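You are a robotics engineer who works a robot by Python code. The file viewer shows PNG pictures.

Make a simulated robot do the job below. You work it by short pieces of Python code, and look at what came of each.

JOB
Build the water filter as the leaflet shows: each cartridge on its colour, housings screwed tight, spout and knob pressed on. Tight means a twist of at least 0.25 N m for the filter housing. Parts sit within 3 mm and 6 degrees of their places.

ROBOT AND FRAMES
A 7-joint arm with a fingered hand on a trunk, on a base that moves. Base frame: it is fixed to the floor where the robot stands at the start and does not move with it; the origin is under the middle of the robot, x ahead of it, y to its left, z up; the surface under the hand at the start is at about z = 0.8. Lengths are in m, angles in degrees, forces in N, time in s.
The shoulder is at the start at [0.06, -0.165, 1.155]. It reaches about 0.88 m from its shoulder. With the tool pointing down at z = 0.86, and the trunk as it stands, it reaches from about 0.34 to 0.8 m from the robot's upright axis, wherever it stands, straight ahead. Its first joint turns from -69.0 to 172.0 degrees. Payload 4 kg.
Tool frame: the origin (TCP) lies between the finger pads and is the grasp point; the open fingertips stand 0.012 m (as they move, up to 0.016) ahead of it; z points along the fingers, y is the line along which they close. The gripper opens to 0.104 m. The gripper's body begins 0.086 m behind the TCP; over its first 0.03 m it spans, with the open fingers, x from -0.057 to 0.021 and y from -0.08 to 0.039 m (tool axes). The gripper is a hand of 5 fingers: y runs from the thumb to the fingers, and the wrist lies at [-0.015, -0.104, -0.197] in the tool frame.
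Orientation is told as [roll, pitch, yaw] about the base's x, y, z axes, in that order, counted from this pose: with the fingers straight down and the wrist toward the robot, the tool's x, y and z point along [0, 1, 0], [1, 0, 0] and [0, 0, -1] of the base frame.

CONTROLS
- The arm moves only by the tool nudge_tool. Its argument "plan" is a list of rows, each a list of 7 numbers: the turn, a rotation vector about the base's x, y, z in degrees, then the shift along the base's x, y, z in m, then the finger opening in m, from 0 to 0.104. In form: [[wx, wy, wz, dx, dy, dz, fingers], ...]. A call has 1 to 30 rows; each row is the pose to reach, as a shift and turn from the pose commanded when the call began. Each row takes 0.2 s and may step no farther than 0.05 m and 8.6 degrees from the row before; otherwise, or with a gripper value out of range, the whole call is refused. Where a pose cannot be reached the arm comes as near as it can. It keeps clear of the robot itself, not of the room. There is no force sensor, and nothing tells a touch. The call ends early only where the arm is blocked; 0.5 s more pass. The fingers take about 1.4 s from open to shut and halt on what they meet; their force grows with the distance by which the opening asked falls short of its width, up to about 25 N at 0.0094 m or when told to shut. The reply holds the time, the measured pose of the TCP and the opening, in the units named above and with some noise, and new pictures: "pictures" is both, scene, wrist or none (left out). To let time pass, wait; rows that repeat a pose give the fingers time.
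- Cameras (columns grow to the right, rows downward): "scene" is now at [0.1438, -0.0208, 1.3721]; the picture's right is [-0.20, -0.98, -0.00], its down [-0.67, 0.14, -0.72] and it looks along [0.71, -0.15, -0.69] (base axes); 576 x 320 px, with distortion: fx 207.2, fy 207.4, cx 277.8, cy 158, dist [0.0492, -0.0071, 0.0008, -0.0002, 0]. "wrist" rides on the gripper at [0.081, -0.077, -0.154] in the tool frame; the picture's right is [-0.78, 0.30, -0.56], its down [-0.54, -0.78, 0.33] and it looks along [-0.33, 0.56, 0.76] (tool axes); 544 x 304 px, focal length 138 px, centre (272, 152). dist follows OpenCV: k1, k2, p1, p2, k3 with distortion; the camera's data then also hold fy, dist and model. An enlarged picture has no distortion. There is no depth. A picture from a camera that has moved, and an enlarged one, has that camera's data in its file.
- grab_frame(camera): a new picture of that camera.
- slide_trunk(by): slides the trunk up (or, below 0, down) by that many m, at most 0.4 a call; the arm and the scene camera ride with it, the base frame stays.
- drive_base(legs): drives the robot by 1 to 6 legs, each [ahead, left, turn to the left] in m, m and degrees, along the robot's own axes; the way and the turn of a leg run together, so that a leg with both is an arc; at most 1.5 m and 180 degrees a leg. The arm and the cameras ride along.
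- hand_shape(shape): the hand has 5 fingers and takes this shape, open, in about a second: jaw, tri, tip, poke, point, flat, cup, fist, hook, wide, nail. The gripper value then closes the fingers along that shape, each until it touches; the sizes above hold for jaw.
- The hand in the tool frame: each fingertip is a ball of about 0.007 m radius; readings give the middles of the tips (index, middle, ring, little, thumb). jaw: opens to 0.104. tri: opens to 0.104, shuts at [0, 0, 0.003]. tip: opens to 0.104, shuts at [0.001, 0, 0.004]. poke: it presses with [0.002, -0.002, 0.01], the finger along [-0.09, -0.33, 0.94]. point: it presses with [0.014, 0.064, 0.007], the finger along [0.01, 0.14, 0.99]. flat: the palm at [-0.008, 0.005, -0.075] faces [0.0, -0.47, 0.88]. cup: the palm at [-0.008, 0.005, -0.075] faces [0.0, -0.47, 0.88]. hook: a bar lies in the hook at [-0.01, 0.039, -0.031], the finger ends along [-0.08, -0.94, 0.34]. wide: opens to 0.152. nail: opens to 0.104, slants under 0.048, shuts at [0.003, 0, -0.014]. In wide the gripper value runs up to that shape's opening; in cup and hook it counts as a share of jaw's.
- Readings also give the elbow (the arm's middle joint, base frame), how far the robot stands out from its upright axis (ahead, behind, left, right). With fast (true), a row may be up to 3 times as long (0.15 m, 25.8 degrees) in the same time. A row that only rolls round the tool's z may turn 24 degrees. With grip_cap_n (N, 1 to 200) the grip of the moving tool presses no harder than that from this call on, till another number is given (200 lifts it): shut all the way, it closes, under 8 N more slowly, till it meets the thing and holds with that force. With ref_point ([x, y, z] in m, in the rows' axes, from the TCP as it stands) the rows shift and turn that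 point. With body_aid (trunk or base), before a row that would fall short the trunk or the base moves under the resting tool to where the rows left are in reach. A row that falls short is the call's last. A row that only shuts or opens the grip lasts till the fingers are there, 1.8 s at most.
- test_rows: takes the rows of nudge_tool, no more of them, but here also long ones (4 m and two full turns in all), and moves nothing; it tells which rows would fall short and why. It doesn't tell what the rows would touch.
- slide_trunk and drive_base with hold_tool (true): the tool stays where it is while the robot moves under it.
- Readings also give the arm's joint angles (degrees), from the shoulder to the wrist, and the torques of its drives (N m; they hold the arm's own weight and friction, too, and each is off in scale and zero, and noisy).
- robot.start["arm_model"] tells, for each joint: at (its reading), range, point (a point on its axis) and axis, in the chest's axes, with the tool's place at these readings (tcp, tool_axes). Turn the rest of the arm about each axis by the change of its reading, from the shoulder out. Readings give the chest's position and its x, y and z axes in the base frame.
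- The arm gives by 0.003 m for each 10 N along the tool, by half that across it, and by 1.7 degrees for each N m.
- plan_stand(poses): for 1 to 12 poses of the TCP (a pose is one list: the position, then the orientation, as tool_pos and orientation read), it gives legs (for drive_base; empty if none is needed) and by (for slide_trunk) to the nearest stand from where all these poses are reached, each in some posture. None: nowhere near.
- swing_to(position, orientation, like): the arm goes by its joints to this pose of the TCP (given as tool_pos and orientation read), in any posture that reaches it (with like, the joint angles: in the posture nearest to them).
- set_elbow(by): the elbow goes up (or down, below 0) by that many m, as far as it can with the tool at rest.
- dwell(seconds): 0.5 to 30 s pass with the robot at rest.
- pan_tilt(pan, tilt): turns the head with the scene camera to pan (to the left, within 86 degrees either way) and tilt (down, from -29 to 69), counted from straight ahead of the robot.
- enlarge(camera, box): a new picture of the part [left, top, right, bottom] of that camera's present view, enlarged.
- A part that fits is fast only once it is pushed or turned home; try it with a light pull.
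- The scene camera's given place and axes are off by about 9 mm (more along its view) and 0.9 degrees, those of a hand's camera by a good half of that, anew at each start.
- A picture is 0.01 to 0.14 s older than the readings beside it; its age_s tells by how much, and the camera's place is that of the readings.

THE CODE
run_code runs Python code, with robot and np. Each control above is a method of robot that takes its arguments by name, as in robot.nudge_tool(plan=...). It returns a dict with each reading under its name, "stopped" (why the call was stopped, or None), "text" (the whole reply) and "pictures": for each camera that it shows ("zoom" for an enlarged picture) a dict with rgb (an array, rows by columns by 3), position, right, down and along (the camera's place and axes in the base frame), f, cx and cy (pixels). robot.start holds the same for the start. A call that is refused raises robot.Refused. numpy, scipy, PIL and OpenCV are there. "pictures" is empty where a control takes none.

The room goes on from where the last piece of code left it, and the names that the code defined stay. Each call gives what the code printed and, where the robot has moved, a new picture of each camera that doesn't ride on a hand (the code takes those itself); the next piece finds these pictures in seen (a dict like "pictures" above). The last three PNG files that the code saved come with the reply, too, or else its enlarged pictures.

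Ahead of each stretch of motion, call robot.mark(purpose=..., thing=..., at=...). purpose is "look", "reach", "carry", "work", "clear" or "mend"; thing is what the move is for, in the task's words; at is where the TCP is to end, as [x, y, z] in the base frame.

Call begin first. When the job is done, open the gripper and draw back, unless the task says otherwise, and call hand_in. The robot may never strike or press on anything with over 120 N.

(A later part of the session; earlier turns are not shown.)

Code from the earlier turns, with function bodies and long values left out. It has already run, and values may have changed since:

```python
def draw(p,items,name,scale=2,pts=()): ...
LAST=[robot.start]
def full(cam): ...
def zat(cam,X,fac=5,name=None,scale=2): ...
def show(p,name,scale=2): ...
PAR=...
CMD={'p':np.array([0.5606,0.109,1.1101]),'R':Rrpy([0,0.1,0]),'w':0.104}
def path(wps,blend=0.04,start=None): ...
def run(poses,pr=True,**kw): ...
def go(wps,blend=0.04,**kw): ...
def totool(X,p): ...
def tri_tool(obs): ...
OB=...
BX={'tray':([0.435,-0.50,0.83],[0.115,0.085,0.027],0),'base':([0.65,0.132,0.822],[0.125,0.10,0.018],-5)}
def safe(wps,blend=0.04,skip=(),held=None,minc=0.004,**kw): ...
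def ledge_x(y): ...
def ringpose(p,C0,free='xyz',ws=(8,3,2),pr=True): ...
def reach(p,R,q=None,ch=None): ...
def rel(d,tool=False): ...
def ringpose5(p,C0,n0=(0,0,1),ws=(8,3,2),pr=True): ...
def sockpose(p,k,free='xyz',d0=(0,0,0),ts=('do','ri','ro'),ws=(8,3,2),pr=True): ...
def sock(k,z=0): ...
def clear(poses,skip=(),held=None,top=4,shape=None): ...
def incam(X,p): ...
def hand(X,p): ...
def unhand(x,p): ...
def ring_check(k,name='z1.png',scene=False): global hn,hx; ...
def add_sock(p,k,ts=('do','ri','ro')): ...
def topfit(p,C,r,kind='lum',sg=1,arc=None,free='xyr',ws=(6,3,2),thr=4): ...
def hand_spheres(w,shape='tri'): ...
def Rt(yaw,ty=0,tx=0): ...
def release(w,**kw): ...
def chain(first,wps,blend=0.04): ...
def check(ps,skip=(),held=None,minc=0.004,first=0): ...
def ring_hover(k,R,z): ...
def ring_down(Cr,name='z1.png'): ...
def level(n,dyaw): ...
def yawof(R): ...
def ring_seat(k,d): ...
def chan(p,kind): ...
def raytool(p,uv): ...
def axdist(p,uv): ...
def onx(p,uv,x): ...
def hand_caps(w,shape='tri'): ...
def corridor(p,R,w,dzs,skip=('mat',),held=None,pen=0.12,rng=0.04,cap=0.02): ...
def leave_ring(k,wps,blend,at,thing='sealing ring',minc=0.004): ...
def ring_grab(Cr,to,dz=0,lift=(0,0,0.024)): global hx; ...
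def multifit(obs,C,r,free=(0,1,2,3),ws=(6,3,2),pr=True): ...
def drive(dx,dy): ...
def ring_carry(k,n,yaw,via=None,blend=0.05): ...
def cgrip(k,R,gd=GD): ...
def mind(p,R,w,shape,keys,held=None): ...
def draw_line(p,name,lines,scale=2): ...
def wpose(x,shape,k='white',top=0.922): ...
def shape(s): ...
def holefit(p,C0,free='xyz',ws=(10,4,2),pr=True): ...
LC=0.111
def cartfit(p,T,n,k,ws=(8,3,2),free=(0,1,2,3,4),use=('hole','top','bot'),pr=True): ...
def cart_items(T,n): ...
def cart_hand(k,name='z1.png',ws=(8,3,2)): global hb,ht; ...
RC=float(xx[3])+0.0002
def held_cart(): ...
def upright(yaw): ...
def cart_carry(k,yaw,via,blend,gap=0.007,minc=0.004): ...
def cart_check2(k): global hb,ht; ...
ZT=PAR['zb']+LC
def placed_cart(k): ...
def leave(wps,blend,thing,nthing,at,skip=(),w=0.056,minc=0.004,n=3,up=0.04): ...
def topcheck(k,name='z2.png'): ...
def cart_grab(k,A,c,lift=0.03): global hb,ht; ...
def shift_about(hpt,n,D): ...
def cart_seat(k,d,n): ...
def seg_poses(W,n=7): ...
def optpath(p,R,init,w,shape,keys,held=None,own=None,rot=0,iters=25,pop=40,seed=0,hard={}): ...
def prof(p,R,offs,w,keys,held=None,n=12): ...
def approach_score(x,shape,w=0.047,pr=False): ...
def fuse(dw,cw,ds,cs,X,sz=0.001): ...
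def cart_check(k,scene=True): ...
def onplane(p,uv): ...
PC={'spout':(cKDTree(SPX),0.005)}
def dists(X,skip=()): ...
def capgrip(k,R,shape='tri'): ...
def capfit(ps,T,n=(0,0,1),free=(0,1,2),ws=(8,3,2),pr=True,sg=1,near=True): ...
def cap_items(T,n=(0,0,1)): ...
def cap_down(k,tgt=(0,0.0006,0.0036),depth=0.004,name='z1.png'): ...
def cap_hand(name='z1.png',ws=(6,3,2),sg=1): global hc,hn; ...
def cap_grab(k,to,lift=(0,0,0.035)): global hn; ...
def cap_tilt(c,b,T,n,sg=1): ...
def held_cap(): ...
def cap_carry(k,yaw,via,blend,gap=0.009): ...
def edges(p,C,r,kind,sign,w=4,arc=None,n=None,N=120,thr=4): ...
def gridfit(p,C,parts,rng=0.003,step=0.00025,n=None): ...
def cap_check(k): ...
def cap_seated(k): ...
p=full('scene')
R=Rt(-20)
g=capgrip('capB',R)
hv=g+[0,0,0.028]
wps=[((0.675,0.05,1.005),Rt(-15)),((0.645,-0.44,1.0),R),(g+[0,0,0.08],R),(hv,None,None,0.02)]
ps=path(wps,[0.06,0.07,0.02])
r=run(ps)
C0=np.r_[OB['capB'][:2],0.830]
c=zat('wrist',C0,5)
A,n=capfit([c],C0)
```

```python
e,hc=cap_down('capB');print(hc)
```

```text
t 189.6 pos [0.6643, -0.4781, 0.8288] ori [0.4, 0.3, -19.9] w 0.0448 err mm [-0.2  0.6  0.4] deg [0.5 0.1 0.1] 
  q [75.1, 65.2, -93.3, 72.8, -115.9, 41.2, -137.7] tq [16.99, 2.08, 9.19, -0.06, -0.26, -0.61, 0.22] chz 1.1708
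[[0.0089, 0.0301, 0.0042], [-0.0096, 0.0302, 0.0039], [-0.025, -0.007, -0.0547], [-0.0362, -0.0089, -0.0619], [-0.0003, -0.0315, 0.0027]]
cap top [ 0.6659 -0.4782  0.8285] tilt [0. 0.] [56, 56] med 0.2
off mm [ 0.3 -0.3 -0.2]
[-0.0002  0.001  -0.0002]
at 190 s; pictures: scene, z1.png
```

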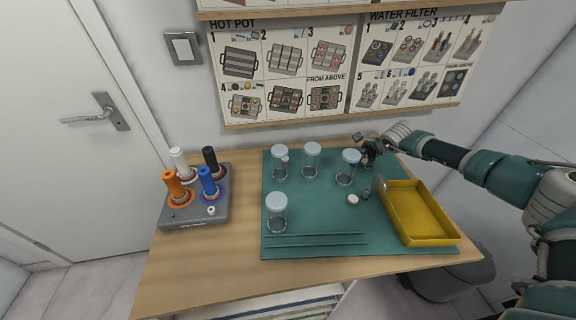

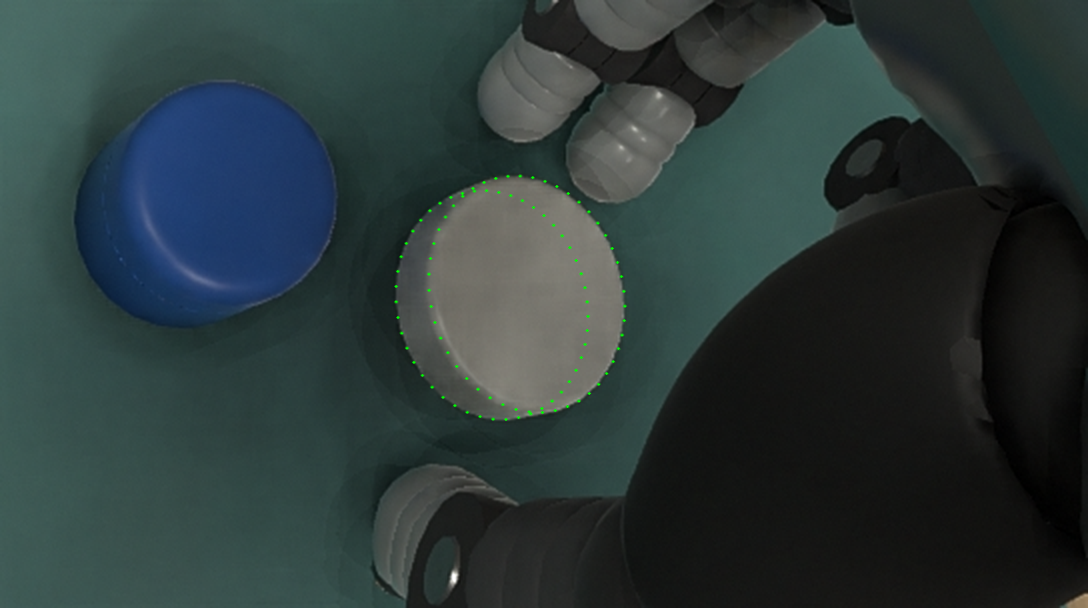

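```python
c,T,n=cap_grab('capB','black')
```

```text
t 191.1 pos [0.6646, -0.4781, 0.8289] ori [0.4, 0.3, -19.9] w 0.0244 err mm [0.1 0.6 0.5] deg [0.5 0.1 0.1] 
  q [75.1, 65.1, -93.3, 72.7, -116.0, 41.2, -137.7] tq [17.04, 2.06, 8.63, -0.04, -0.16, -0.53, 0.2] chz 1.1708
[[0.0094, 0.0173, 0.004], [-0.0084, 0.0185, 0.0046], [-0.0253, -0.0068, -0.0593], [-0.0345, -0.0078, -0.0669], [0.0004, -0.0235, 0.0035]]
t 192.1 pos [0.6657, -0.4781, 0.8637] ori [0.4, 0.3, -19.9] w 0.025 err mm [1.2 0.6 0.3] deg [0.5 0.1 0.1] 
  q [78.3, 66.9, -91.8, 75.3, -114.7, 45.7, -139.5] tq [17.18, 0.54, 8.88, -0.34, -0.19, -0.55, 0.17] chz 1.1708
[[0.0094, 0.0173, 0.004], [-0.0088, 0.0177, 0.004], [-0.0254, -0.0054, -0.065], [-0.0362, -0.0056, -0.0708], [0.0004, -0.0235, 0.0035]]
cap top [ 0.6618 -0.4776  0.8657] tilt [ 1.3 -0.6] [56, 40] med 0.22
in hand [-0.0008 -0.0024 -0.0011] [ 0.0034  0.0176 -0.9998]
at 192 s; pictures: scene, z1.png
```

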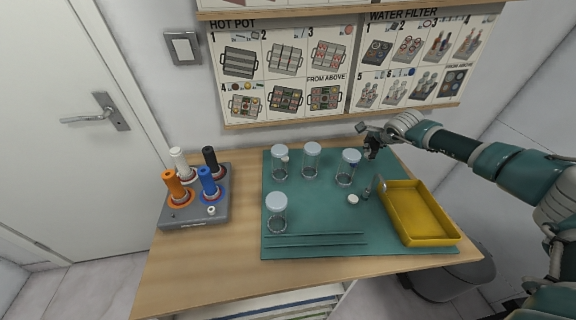

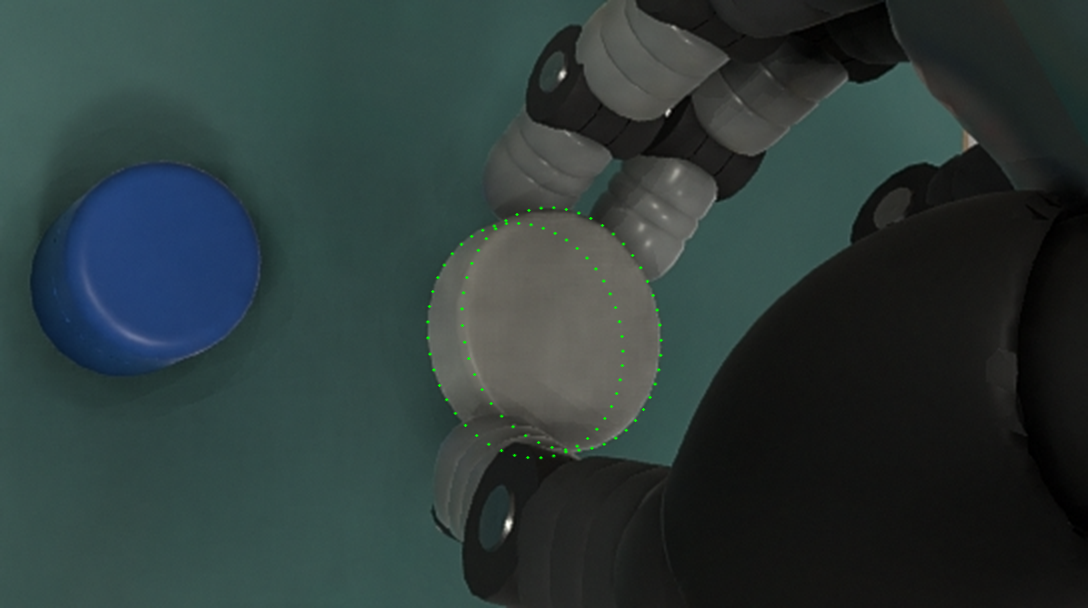

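```python
p0=CMD['p'].copy()
cap_carry('black',-15,lambda p,R:[(p0+[0,0,0.05],None),((0.65,-0.43,1.005),None),((0.68,-0.03,1.005),R)],[0.02,0.07,0.06,0.02])
d=cap_check('black');print(LAST[0]['fingertips'])
```

```text
18 rows: every row is in reach | [('c_black', (0.009, 17)), ('knob', (0.0374, 0)), ('H1', (0.0401, 10)), ('H2', (0.0401, 7))]
t 196.8 pos [0.7203, 0.08, 0.9788] ori [0.6, -1.0, -15.1] w 0.0246 err mm [0.4 0.8 0.8] deg [ 0.4 -0.1 -0.1] 
  q [92.0, 4.1, -91.6, 66.2, -125.1, 81.2, -99.5] tq [23.11, -1.45, 7.92, -0.19, -0.68, -0.17, 0.19] chz 1.167
stub end - hole mm: wrist [-0.4  2.9 10.7] scene [-1.2  0.  10.7] fused [0.6 1.1 8.7] | moved in hand [0.3 0.5 0. ] hole-socket [ 1.4 -1.9  0. ] (np.float64(1.86), np.float64(1.73), np.float64(2.3), np.float64(2.33))
[[0.0094, 0.0173, 0.004], [-0.008, 0.0178, 0.0039], [-0.0256, -0.004, -0.0659], [-0.0375, -0.006, -0.071], [0.0004, -0.0235, 0.0035]]
at 197 s; pictures: scene, z1.png, z2.png
```

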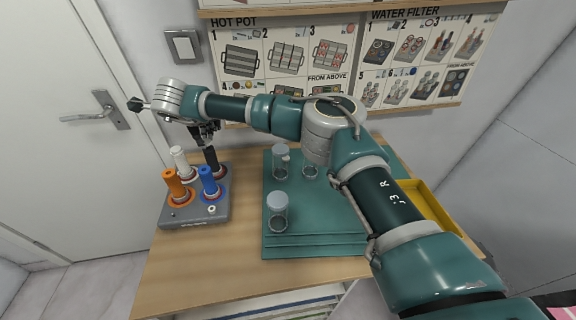

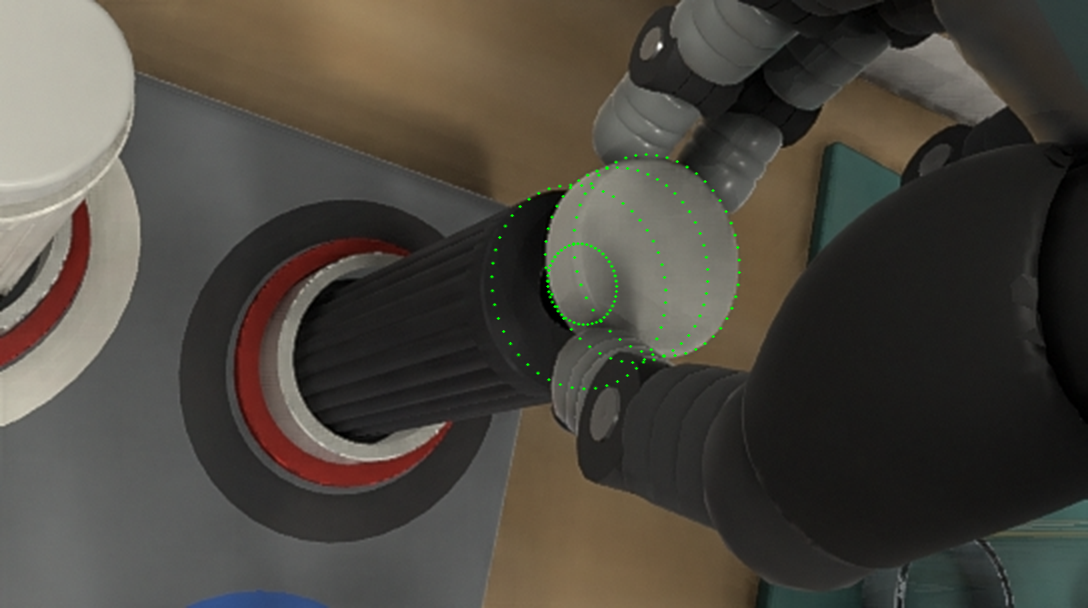

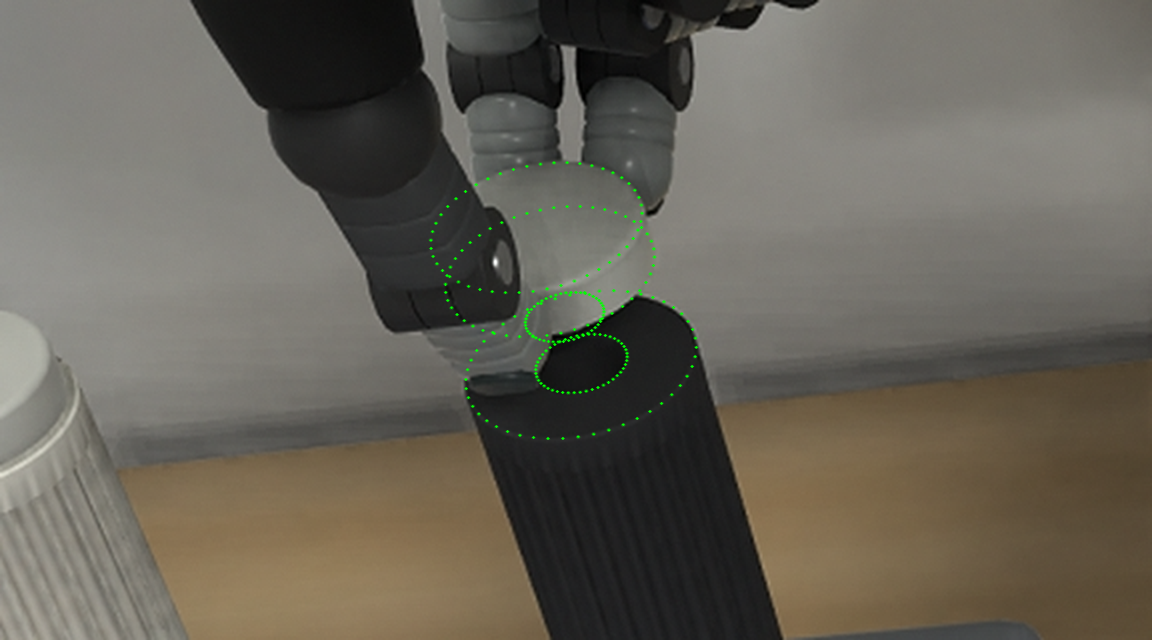

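```python
k='black'
c=zat('wrist',sock(k,ZT-0.004),8)
S=sockpose(zat('wrist',sock(k,ZT-0.015),4.2),k,pr=False);H0=np.r_[S[:2],S[2]-PAR['hr']+LC-0.0007]
im=np.clip(c['rgb'].astype(float)*3,0,255).astype(np.uint8);c2=dict(c);c2['rgb']=im
draw(c2,[(H0,0.0071),(H0,RC)],'z1.png')
```

```text
at 197 s; pictures: z1.png
```

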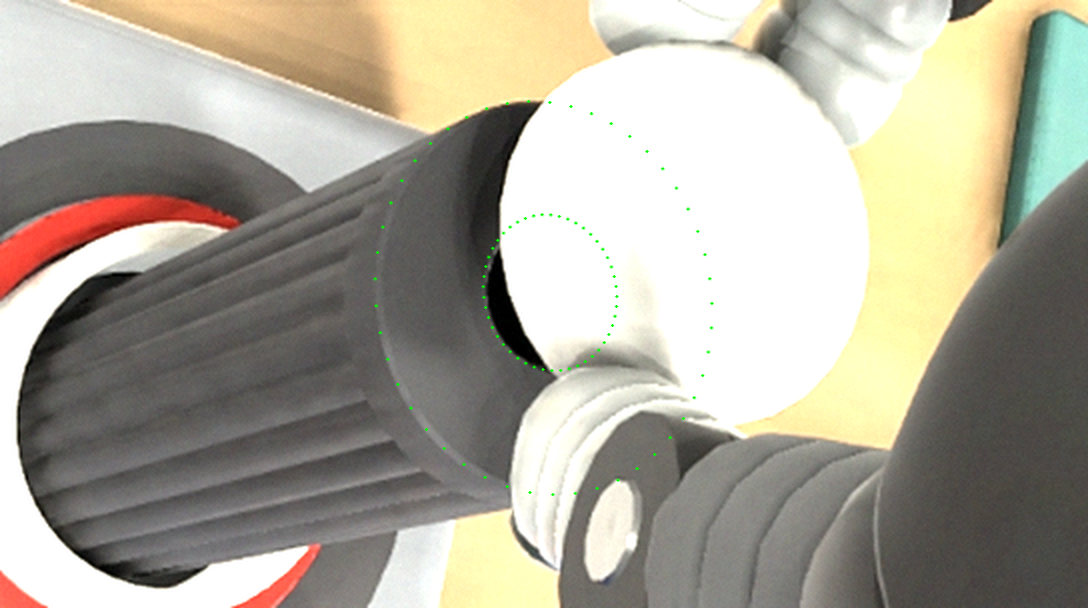

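```python
b=zat('scene',sock(k,ZT+0.008),10)
d=fuse(np.array([0.0011,0.0012,0.0107]),c,np.array([-0.0012,0,0.0107]),b,H0);print(d*1e3)
robot.mark(purpose='carry',thing='cartridge cap',at=list(map(float,rel([-d[0],-d[1],-d[2]-0.008]))))
r=go([(rel([-d[0],-d[1],-d[2]+0.003]),None,None,0.006),(rel([-d[0],-d[1],-d[2]-0.008]),None,None,0.004)],0.002)
print(r['fingertips'])
d2=cap_check('black')
```

```text
[1.3534 0.438  8.9474]
t 197.9 pos [0.7184, 0.0795, 0.9616] ori [0.6, -1.0, -15.2] w 0.0242 err mm [-0.2  0.7  0.5] deg [ 0.4 -0.1 -0.2] 
  q [90.7, 4.3, -92.6, 66.7, -126.1, 80.2, -98.3] tq [23.18, -2.43, 7.78, -0.48, -0.6, -0.21, 0.32] chz 1.167
[[0.0094, 0.0173, 0.004], [-0.008, 0.0178, 0.0039], [-0.0256, -0.004, -0.0659], [-0.0375, -0.006, -0.071], [0.0003, -0.0217, 0.0023]]
stub end - hole mm: wrist [-0.9  3.9 -6.2] scene [-1.3  5.5 -6.2] fused [-1.5  4.9 -5.4] | moved in hand [0.5 0.8 0. ] hole-socket [ 0.7 -2.9  0. ] (np.float64(2.03), np.float64(1.79), np.float64(2.1), np.float64(1.26))
at 198 s; pictures: scene, z1.png, z2.png
```

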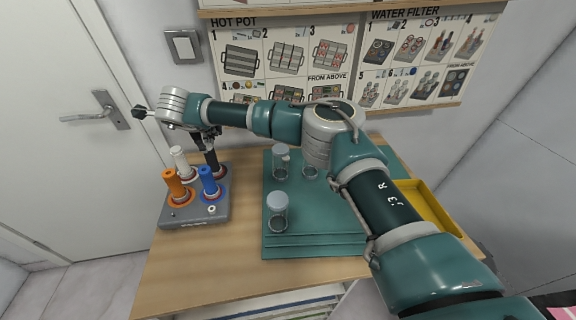

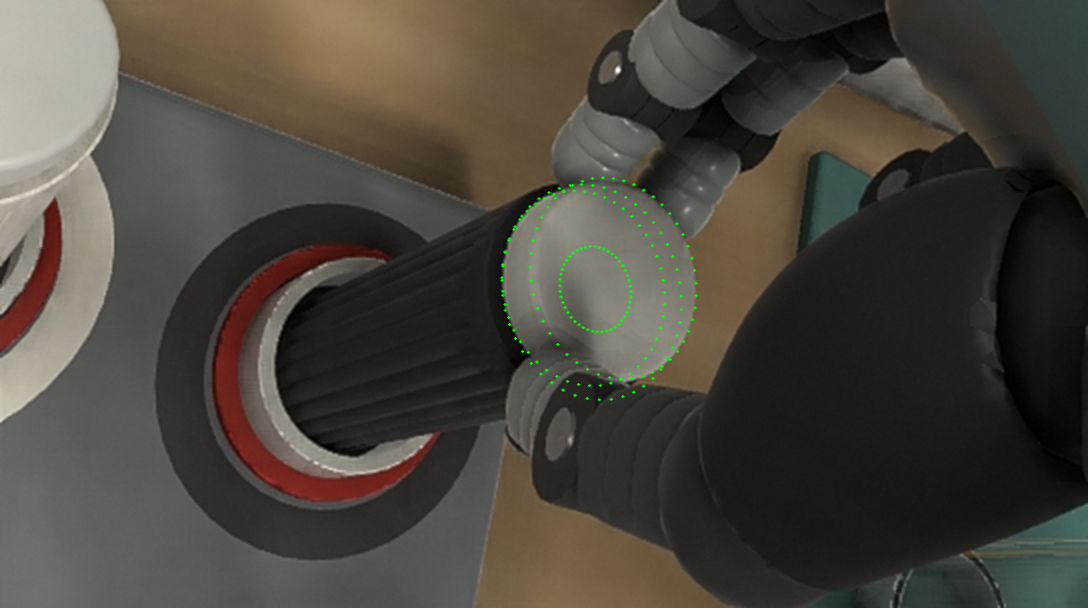

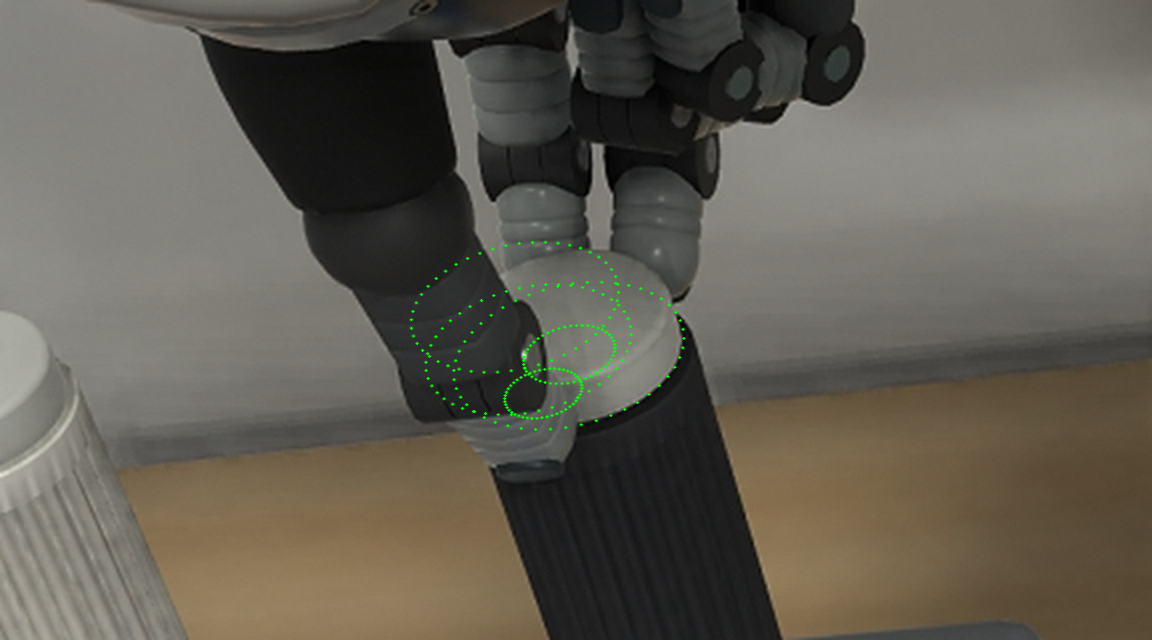

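```python
OB['c_black'][4]=0.9605
res=[]
for yaw in (-10,0,5,10,15,20,25):
  for ty in (-10,0,10):
    for tx in (-10,-5,0,5,10,15):
        R=Rt(yaw,ty,tx);g=capgrip('capA',R);cl=clear([(g,R,0.046)],skip=('capA','mat'),top=3);res.append((cl[0][1][0],yaw,ty,tx,cl))
res.sort(key=lambda x:-x[0])
for x in res[:10]: print(x)
R=Rt(10,0,5);g=capgrip('capA',R)
for o in corridor(g,R,0.046,[0.015,0.03,0.05,0.075,0.1,0.125,0.15,0.175],skip=('capA','mat')): print(o)
```

```text
(0.015, -10, 10, 15, [('ledge', (0.015, 0)), ('H2', (0.0156, 0)), ('H1', (0.0165, 0))])
(0.015, 5, 0, 10, [('ledge', (0.015, 0)), ('H1', (0.0166, 0)), ('H2', (0.023, 0))])
(0.0146, 0, 0, 10, [('H1', (0.0146, 0)), ('ledge', (0.0175, 0)), ('H2', (0.024, 0))])
(0.0136, 0, 10, 15, [('ledge', (0.0136, 0)), ('H2', (0.0185, 0)), ('H1', (0.0197, 0))])
(0.0133, 15, 10, 10, [('H2', (0.0133, 0)), ('ledge', (0.0163, 0)), ('H1', (0.0245, 0))])
(0.0132, 20, 10, 10, [('ledge', (0.0132, 0)), ('H2', (0.0161, 0)), ('H1', (0.027, 0))])
(0.0131, -10, 0, 15, [('ledge', (0.0131, 0)), ('H1', (0.0147, 0)), ('H2', (0.0327, 0))])
(0.0129, 10, 0, 10, [('ledge', (0.0129, 0)), ('H1', (0.0185, 0)), ('H2', (0.0224, 0))])
(0.0128, 5, 10, 15, [('ledge', (0.0128, 0)), ('H2', (0.0205, 0)), ('H1', (0.0216, 0))])
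(0.0122, 0, 0, 15, [('ledge', (0.0122, 0)), ('H1', (0.017, 0)), ('H2', (0.0334, 0))])
(0.015, array([-0.008, -0.004]), ('ledge', (0.0112, 0)))
(0.03, array([-0.016, -0.   ]), ('ledge', (0.0036, 0)))
(0.05, array([-0.028, -0.008]), ('H1', (0.0066, 0)))
(0.075, array([-0.032, -0.012]), ('ledge', (0.0127, 0)))
(0.1, array([-0.036, -0.012]), ('H1', (0.0135, 0)))
(0.125, array([-0.04 , -0.012]), ('H1', (0.0169, 0)))
(0.15, array([-0.04 , -0.012]), ('ledge', (0.0207, 0)))
(0.175, array([-0.04 , -0.012]), ('ledge', (0.0242, 0)))
at 198 s; pictures: none, as the robot has not moved
```

```python
from scipy.optimize import minimize
def optpath(p_of,R0par,w,dzs,keys,held=None,shape='tri',x0=None,free_end=(0,),it=60,wt=0.003):
    S=hand_spheres(w,shape)
    if held is not None: S=np.vstack([S,held])
    allk=list(OB)+list(BX)+['mat']+list(PC);skip=[k for k in allk if k not in keys]
    def poses(x):
        par=np.array(R0par,float);par[list(free_end)]+=x[:len(free_end)]
        R=Rt(*par);g=p_of(R);W=[(g,R)]
        for i,dz in enumerate(dzs):
            v=x[len(free_end)+5*i:len(free_end)+5*i+5];W.append((g+[v[0]/1000,v[1]/1000,dz],Rt(*(par+v[2:]))))
        return W,par
    def cost(x):
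        W,par=poses(x);X=np.vstack([pp+S[:,:3]@RR.T for pp,RR in seg_poses(W,4)]);rr=np.tile(S[:,3],len(X)//len(S))
        D=dists(X,skip);m=np.concatenate([(d-rr).reshape(-1,len(S)).min(1) for d in D.values()])*1000
        V=np.vstack([np.zeros(5),x[len(free_end):].reshape(-1,5)]);sm=np.diff(V,axis=0)
        return 2*np.log(np.exp(-m/2).sum())+wt*((sm[:,:2]**2).sum()*0.3+(sm[:,2:]**2).sum()*4)
    x=np.zeros(len(free_end)+5*len(dzs)) if x0 is None else x0
    s=minimize(cost,x,method='L-BFGS-B',options=dict(maxiter=it,eps=0.05))
    return poses(s.x),s.x
dzs=[0.025,0.06,0.11,0.17]
x0=np.r_[0,[-12,0,0,0,0],[-30,-8,0,0,0],[-40,-12,0,0,0],[-50,-12,0,0,0]].astype(float)
import time;t0=time.time()
(W,par),x=optpath(lambda R:capgrip('capA',R),(8,0,6),0.044,dzs,['H1','H2'],x0=x0,it=25)
print(time.time()-t0,par,x[1:].reshape(-1,5).round(1))
for pp,RR in seg_poses(W,4): print(pp.round(3),clear([(pp,RR,0.044)],skip=('mat',),top=4))
```

```text
4.784948110580444 [3.7801 0.     6.    ] [[-22.5 -16.5  -3.5   0.7   3.1]
 [-35.8 -20.4  -4.9   1.5   1.9]
 [-39.3 -19.5  -4.9   1.5   2. ]
 [-41.8 -16.3  -4.9   1.6   2.1]]
[ 0.746 -0.184  0.83 ] [('capA', (0.0024, 0)), ('H1', (0.0106, 0)), ('H2', (0.0155, 0)), ('ledge', (0.0211, 0))]
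[ 0.741 -0.188  0.836] [('capA', (-0.0018, 0)), ('H1', (0.0112, 0)), ('H2', (0.0159, 0)), ('ledge', (0.0186, 0))]
[ 0.735 -0.192  0.842] [('capA', (-0.0032, 0)), ('H2', (0.0125, 0)), ('H1', (0.0139, 0)), ('ledge', (0.0165, 0))]
[ 0.729 -0.196  0.848] [('capA', (0.0028, 0)), ('H2', (0.0115, 0)), ('H1', (0.0143, 0)), ('ledge', (0.0146, 0))]
[ 0.724 -0.2    0.855] [('capA', (0.0087, 0)), ('ledge', (0.0129, 0)), ('H2', (0.0131, 0)), ('H1', (0.0155, 0))]
[ 0.72  -0.201  0.863] [('ledge', (0.0109, 0)), ('H1', (0.0149, 0)), ('capA', (0.0176, 0)), ('H2', (0.0181, 0))]
[ 0.717 -0.202  0.872] [('ledge', (0.0123, 0)), ('H1', (0.0144, 0)), ('H2', (0.0181, 0)), ('capA', (0.0265, 0))]
[ 0.714 -0.203  0.881] [('H1', (0.014, 0)), ('H2', (0.0151, 0)), ('ledge', (0.0158, 0)), ('capA', (0.0354, 0))]
[ 0.71  -0.204  0.89 ] [('H2', (0.0138, 0)), ('H1', (0.0153, 0)), ('ledge', (0.0198, 0)), ('capA', (0.0443, 0))]
[ 0.71  -0.204  0.902] [('H2', (0.0144, 0)), ('H1', (0.0151, 0)), ('ledge', (0.0193, 0)), ('capA', (0.0568, 0))]
[ 0.709 -0.204  0.915] [('H2', (0.0143, 0)), ('H1', (0.0148, 0)), ('ledge', (0.0177, 0)), ('capA', (0.0693, 0))]
[ 0.708 -0.203  0.927] [('H2', (0.0149, 0)), ('H1', (0.0151, 0)), ('ledge', (0.0162, 0)), ('capA', (0.0818, 0))]
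[ 0.707 -0.203  0.94 ] [('ledge', (0.017, 0)), ('H1', (0.0178, 0)), ('H2', (0.0178, 0)), ('capA', (0.0943, 0))]
[ 0.706 -0.202  0.955] [('ledge', (0.0177, 0)), ('H1', (0.0185, 0)), ('H2', (0.0198, 0)), ('wall', (0.1077, 0))]
[ 0.706 -0.202  0.97 ] [('ledge', (0.0187, 0)), ('H1', (0.0256, 0)), ('H2', (0.0277, 0)), ('wall', (0.1084, 0))]
[ 0.705 -0.201  0.985] [('ledge', (0.0214, 0)), ('H1', (0.0368, 0)), ('H2', (0.0392, 0)), ('wall', (0.109, 0))]
[ 0.704 -0.2    1.   ] [('ledge', (0.0242, 0)), ('H1', (0.0498, 0)), ('H2', (0.0523, 0)), ('wall', (0.1097, 0))]
at 198 s; pictures: none, as the robot has not moved
```

```python
def optpath(p_of,R0par,w,dzs,keys,held=None,shape='tri',x0=None,free_end=(0,),it=60,wt=0.003,offs={}):
    S=hand_spheres(w,shape)
    if held is not None: S=np.vstack([S,held])
    allk=list(OB)+list(BX)+['mat']+list(PC);skip=[k for k in allk if k not in keys]
    def poses(x):
        par=np.array(R0par,float);par[list(free_end)]+=x[:len(free_end)]
        R=Rt(*par);g=p_of(R);W=[(g,R)]
        for i,dz in enumerate(dzs):
            v=x[len(free_end)+5*i:len(free_end)+5*i+5];W.append((g+[v[0]/1000,v[1]/1000,dz],Rt(*(par+v[2:]))))
        return W,par
    def cost(x):
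        W,par=poses(x);X=np.vstack([pp+S[:,:3]@RR.T for pp,RR in seg_poses(W,4)]);rr=np.tile(S[:,3],len(X)//len(S))
        D=dists(X,skip);m=np.concatenate([(d-rr).reshape(-1,len(S)).min(1)+offs.get(k,0) for k,d in D.items()])*1000
        V=np.vstack([np.zeros(5),x[len(free_end):].reshape(-1,5)]);sm=np.diff(V,axis=0)
        return 2*np.log(np.exp(-m/2).sum())+wt*((sm[:,:2]**2).sum()*0.3+(sm[:,2:]**2).sum()*4)
    x=np.zeros(len(free_end)+5*len(dzs)) if x0 is None else x0
    s=minimize(cost,x,method='L-BFGS-B',options=dict(maxiter=it,eps=0.05))
    return poses(s.x),s.x
dzs=[0.013,0.028,0.06,0.11,0.17]
x0=np.r_[-3,[-5,-3,0,0,0],[-22,-16,-3,0,3],[-35,-20,-4,1,2],[-40,-19,-4,1,2],[-45,-16,-4,1,2]].astype(float)
(W,par),x=optpath(lambda R:capgrip('capA',R),(8,0,6),0.046,dzs,['H1','H2','capA'],x0=x0,it=40,offs={'capA':0.006})
print(par,x[1:].reshape(-1,5).round(1))
for pp,RR in seg_poses(W,3): print(pp.round(3),clear([(pp,RR,0.046)],skip=('mat',),top=4))
WA=W
```

```text
[1.837 0.    6.   ] [[  0.6  -9.8  -2.7   1.   -0.2]
 [-19.1 -17.   -4.4   0.8  -0.4]
 [-29.4 -21.4  -4.8   1.3  -1.3]
 [-36.7 -20.7  -4.8   1.4  -1.7]
 [-39.2 -19.6  -4.7   1.4  -1.9]]
[ 0.746 -0.184  0.83 ] [('capA', (0.0034, 0)), ('H1', (0.0096, 0)), ('H2', (0.0162, 0)), ('ledge', (0.0219, 0))]
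[ 0.746 -0.187  0.834] [('capA', (0.0041, 0)), ('H1', (0.0127, 0)), ('H2', (0.0166, 0)), ('ledge', (0.0186, 0))]
[ 0.747 -0.19   0.838] [('capA', (0.0051, 0)), ('ledge', (0.0153, 0)), ('H1', (0.016, 0)), ('H2', (0.0174, 0))]
[ 0.747 -0.194  0.843] [('capA', (0.0065, 0)), ('ledge', (0.0123, 0)), ('H2', (0.0169, 0)), ('H1', (0.0197, 0))]
[ 0.74  -0.196  0.848] [('capA', (0.0052, 0)), ('ledge', (0.0118, 0)), ('H2', (0.0129, 0)), ('H1', (0.0178, 0))]
[ 0.734 -0.198  0.853] [('capA', (0.0083, 0)), ('H2', (0.0113, 0)), ('ledge', (0.0113, 0)), ('H1', (0.016, 0))]
[ 0.727 -0.201  0.858] [('H2', (0.0124, 0)), ('ledge', (0.013, 0)), ('capA', (0.0132, 0)), ('H1', (0.0149, 0))]
[ 0.724 -0.202  0.868] [('ledge', (0.0125, 0)), ('H1', (0.0145, 0)), ('H2', (0.0196, 0)), ('capA', (0.0241, 0))]
[ 0.72  -0.204  0.879] [('H1', (0.0144, 0)), ('ledge', (0.0156, 0)), ('H2', (0.017, 0)), ('capA', (0.0349, 0))]
[ 0.717 -0.205  0.89 ] [('H2', (0.0147, 0)), ('H1', (0.0156, 0)), ('ledge', (0.0179, 0)), ('capA', (0.0457, 0))]
[ 0.714 -0.205  0.906] [('H1', (0.0153, 0)), ('H2', (0.0155, 0)), ('ledge', (0.0158, 0)), ('capA', (0.0625, 0))]
[ 0.712 -0.205  0.923] [('ledge', (0.0139, 0)), ('H1', (0.0147, 0)), ('H2', (0.0148, 0)), ('capA', (0.0792, 0))]
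[ 0.71  -0.204  0.94 ] [('ledge', (0.0162, 0)), ('H2', (0.0179, 0)), ('H1', (0.018, 0)), ('capA', (0.096, 0))]
[ 0.709 -0.204  0.96 ] [('ledge', (0.0171, 0)), ('H1', (0.0205, 0)), ('H2', (0.0208, 0)), ('wall', (0.1071, 0))]
[ 0.708 -0.204  0.98 ] [('ledge', (0.0201, 0)), ('H1', (0.0326, 0)), ('H2', (0.0331, 0)), ('wall', (0.108, 0))]
[ 0.707 -0.203  1.   ] [('ledge', (0.0238, 0)), ('H1', (0.0492, 0)), ('H2', (0.0498, 0)), ('wall', (0.1089, 0))]
at 198 s; pictures: none, as the robot has not moved
```

```python
wps=[((0.69,-0.02,1.01),WA[5][1]),(WA[5][0]+[-0.004,0,0.008],WA[5][1]),(WA[4][0],WA[4][1]),(WA[3][0],WA[3][1],None,0.025),(WA[2][0],WA[2][1],None,0.015)]
p0=CMD['p'].copy()
ps=chain(release(0.046),[(p0+[-0.003,0,0.042],None,None,0.03)]+wps,[0.02,0.05,0.035,0.02,0.012])
for p_,R_,w_ in ps: print(p_.round(3),clear([(p_,R_,w_)],top=3))
check(ps,first=2)
robot.mark(purpose='clear',thing='cartridge cap',at=list(map(float,ps[3][0])));run(ps[:4])
cap_seated('black');rest=ps[4:]
```

```text
[0.719 0.079 0.961] [('c_black', (-0.0, 0)), ('ledge', (0.0372, 0)), ('c_blue', (0.0406, 0))]
[0.718 0.079 0.972] [('c_black', (0.0038, 0)), ('ledge', (0.0391, 0)), ('c_blue', (0.043, 0))]
[0.715 0.075 0.998] [('c_black', (0.027, 0)), ('ledge', (0.0427, 0)), ('c_blue', (0.0543, 0))]
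[0.706 0.041 1.006] [('c_black', (0.0379, 0)), ('ledge', (0.0422, 0)), ('c_blue', (0.0633, 0))]
[ 0.696 -0.002  1.008] [('ledge', (0.048, 0)), ('c_black', (0.0626, 0)), ('c_blue', (0.0878, 0))]
[ 0.693 -0.046  1.009] [('ledge', (0.0486, 0)), ('H1', (0.0849, 0)), ('c_black', (0.0995, 0))]
[ 0.695 -0.09   1.009] [('ledge', (0.0438, 0)), ('H1', (0.0597, 0)), ('wall', (0.1276, 0))]
[ 0.698 -0.134  1.009] [('ledge', (0.038, 0)), ('H1', (0.0521, 0)), ('H2', (0.103, 0))]
[ 0.701 -0.178  1.007] [('ledge', (0.0322, 0)), ('H1', (0.051, 0)), ('H2', (0.0695, 0))]
[ 0.706 -0.204  0.978] [('ledge', (0.0218, 0)), ('H1', (0.0309, 0)), ('H2', (0.0311, 0))]
[ 0.71  -0.204  0.943] [('ledge', (0.0163, 0)), ('H1', (0.0181, 0)), ('H2', (0.0181, 0))]
[ 0.713 -0.205  0.919] [('ledge', (0.0141, 0)), ('H1', (0.0148, 0)), ('H2', (0.015, 0))]
[ 0.716 -0.205  0.896] [('H1', (0.0156, 0)), ('H2', (0.0161, 0)), ('ledge', (0.017, 0))]
[ 0.72  -0.204  0.881] [('H1', (0.0144, 0)), ('ledge', (0.0162, 0)), ('H2', (0.0164, 0))]
[ 0.724 -0.202  0.867] [('ledge', (0.0123, 0)), ('H1', (0.0145, 0)), ('H2', (0.0187, 0))]
[ 0.727 -0.201  0.858] [('H2', (0.0124, 0)), ('ledge', (0.013, 0)), ('capA', (0.0132, 0))]
16 rows: every row is in reach | [('ledge', (0.0123, 12)), ('H2', (0.0124, 13)), ('capA', (0.0132, 13)), ('H1', (0.0144, 11))]
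t 200.8 pos [0.7067, 0.0412, 1.0052] ori [1.1, 0.9, -10.4] w 0.0458 err mm [ 1.   0.5 -0.6] deg [ 0.5 -0.2 -0.1] 
  q [94.3, 13.0, -89.6, 75.6, -120.9, 81.3, -104.5] tq [22.66, -1.44, 8.82, -0.7, -0.6, -0.26, 0.18] chz 1.167
cap - seat mm [-0.6  1.3 -1.5] [-1.1  1.8  9.4] [-2.2  0.7  9.4]
at 201 s; pictures: scene, z1.png, z2.png
```

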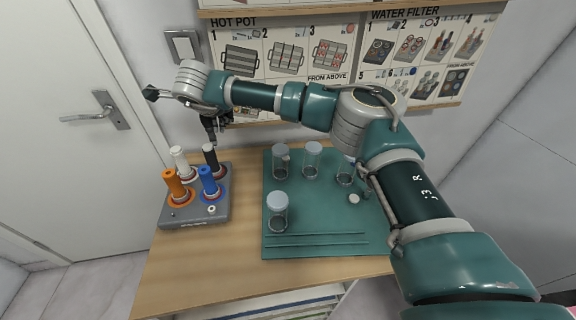

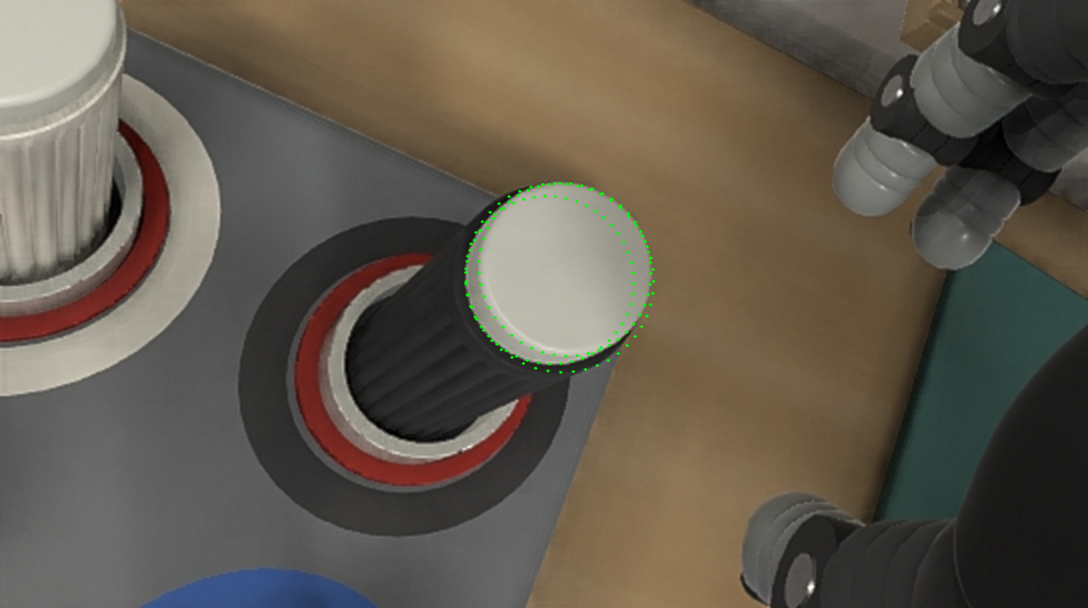

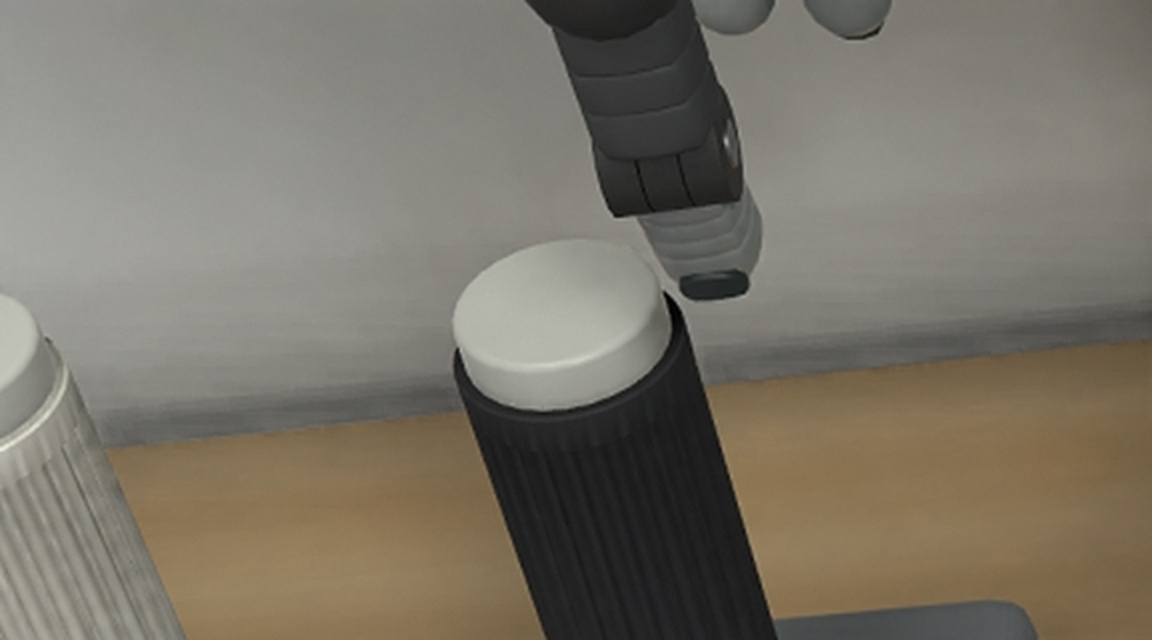

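```python
robot.mark(purpose='reach',thing='cartridge cap',at=list(map(float,WA[0][0])))
r=run(rest[:8]);rest=rest[8:]
show(full('wrist'),'z1.png');b=zat('scene',np.array([0.70,-0.2,0.95]),3.5,'z2.png')
```

```text
t 202.9 pos [0.713, -0.2045, 0.9194] ori [1.8, 4.7, -3.0] w 0.0458 err mm [0.4 0.2 0.6] deg [ 0.4  0.2 -0.1] 
  q [84.6, 44.3, -88.6, 82.2, -115.8, 62.4, -132.3] tq [22.05, -2.13, 9.69, 0.38, -0.26, -0.39, 0.15] chz 1.167
at 203 s; pictures: scene, z1.png, z2.png
```

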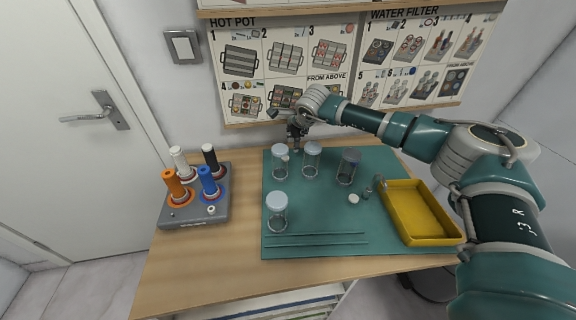

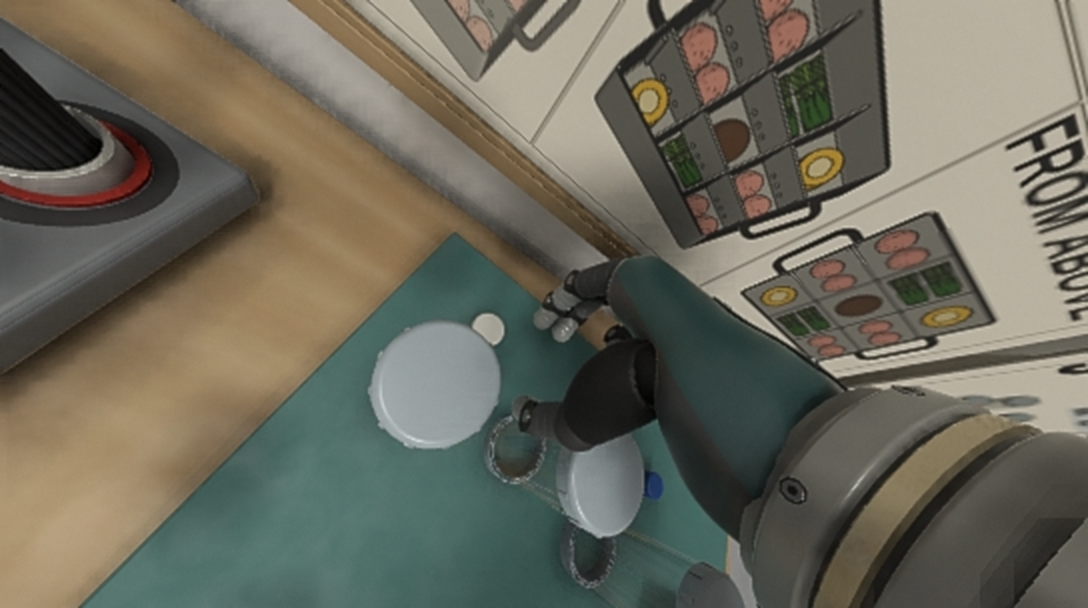

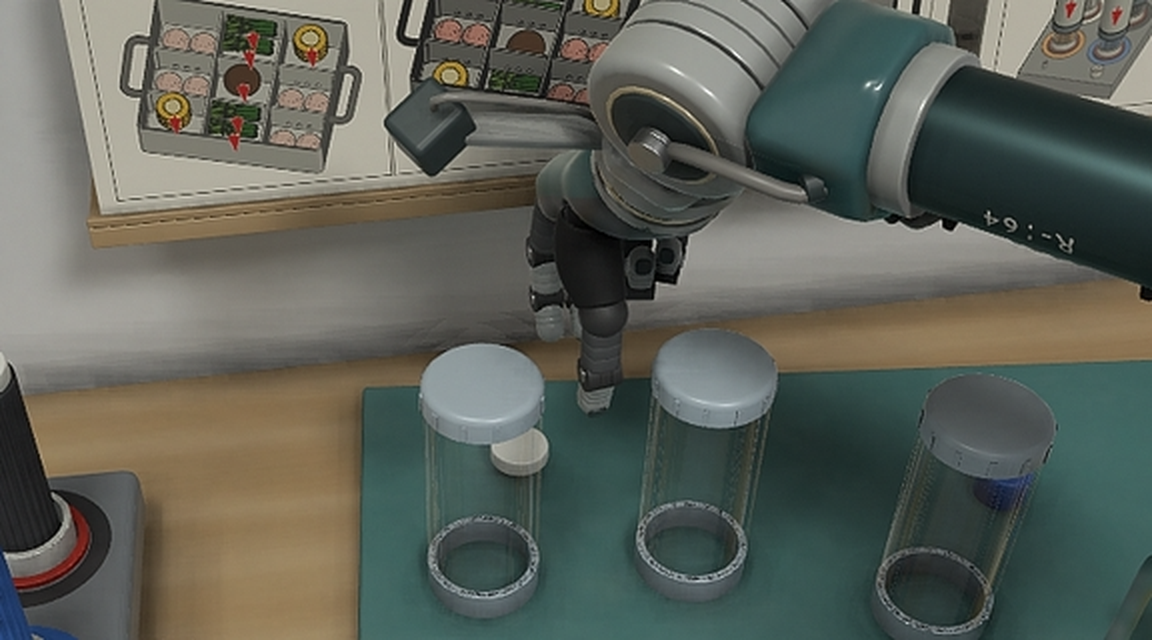

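```python
r=run(rest)
show(full('wrist'),'z1.png');b=zat('scene',np.array([0.70,-0.2,0.93]),4,'z2.png')
C0=np.r_[OB['capA'][:2],0.830];c=zat('wrist',C0,5);A,n=capfit([c],C0);draw(c,cap_items(A),'z3.png');print(hand(A,c))
```

```text
t 204.8 pos [0.7268, -0.1999, 0.8581] ori [1.2, 5.6, -2.6] w 0.0458 err mm [-0.4  0.9  0.4] deg [ 0.4 -0.  -0. ] 
  q [79.5, 39.8, -90.2, 74.6, -117.8, 56.9, -133.6] tq [22.19, -1.44, 9.07, 0.41, -0.38, -0.4, 0.28] chz 1.167
cap top [ 0.7475 -0.1838  0.8287] tilt [0. 0.] [46, 16] med 0.12
[0.0169 0.022  0.0265]
at 205 s; pictures: scene, z1.png, z2.png, z3.png
```

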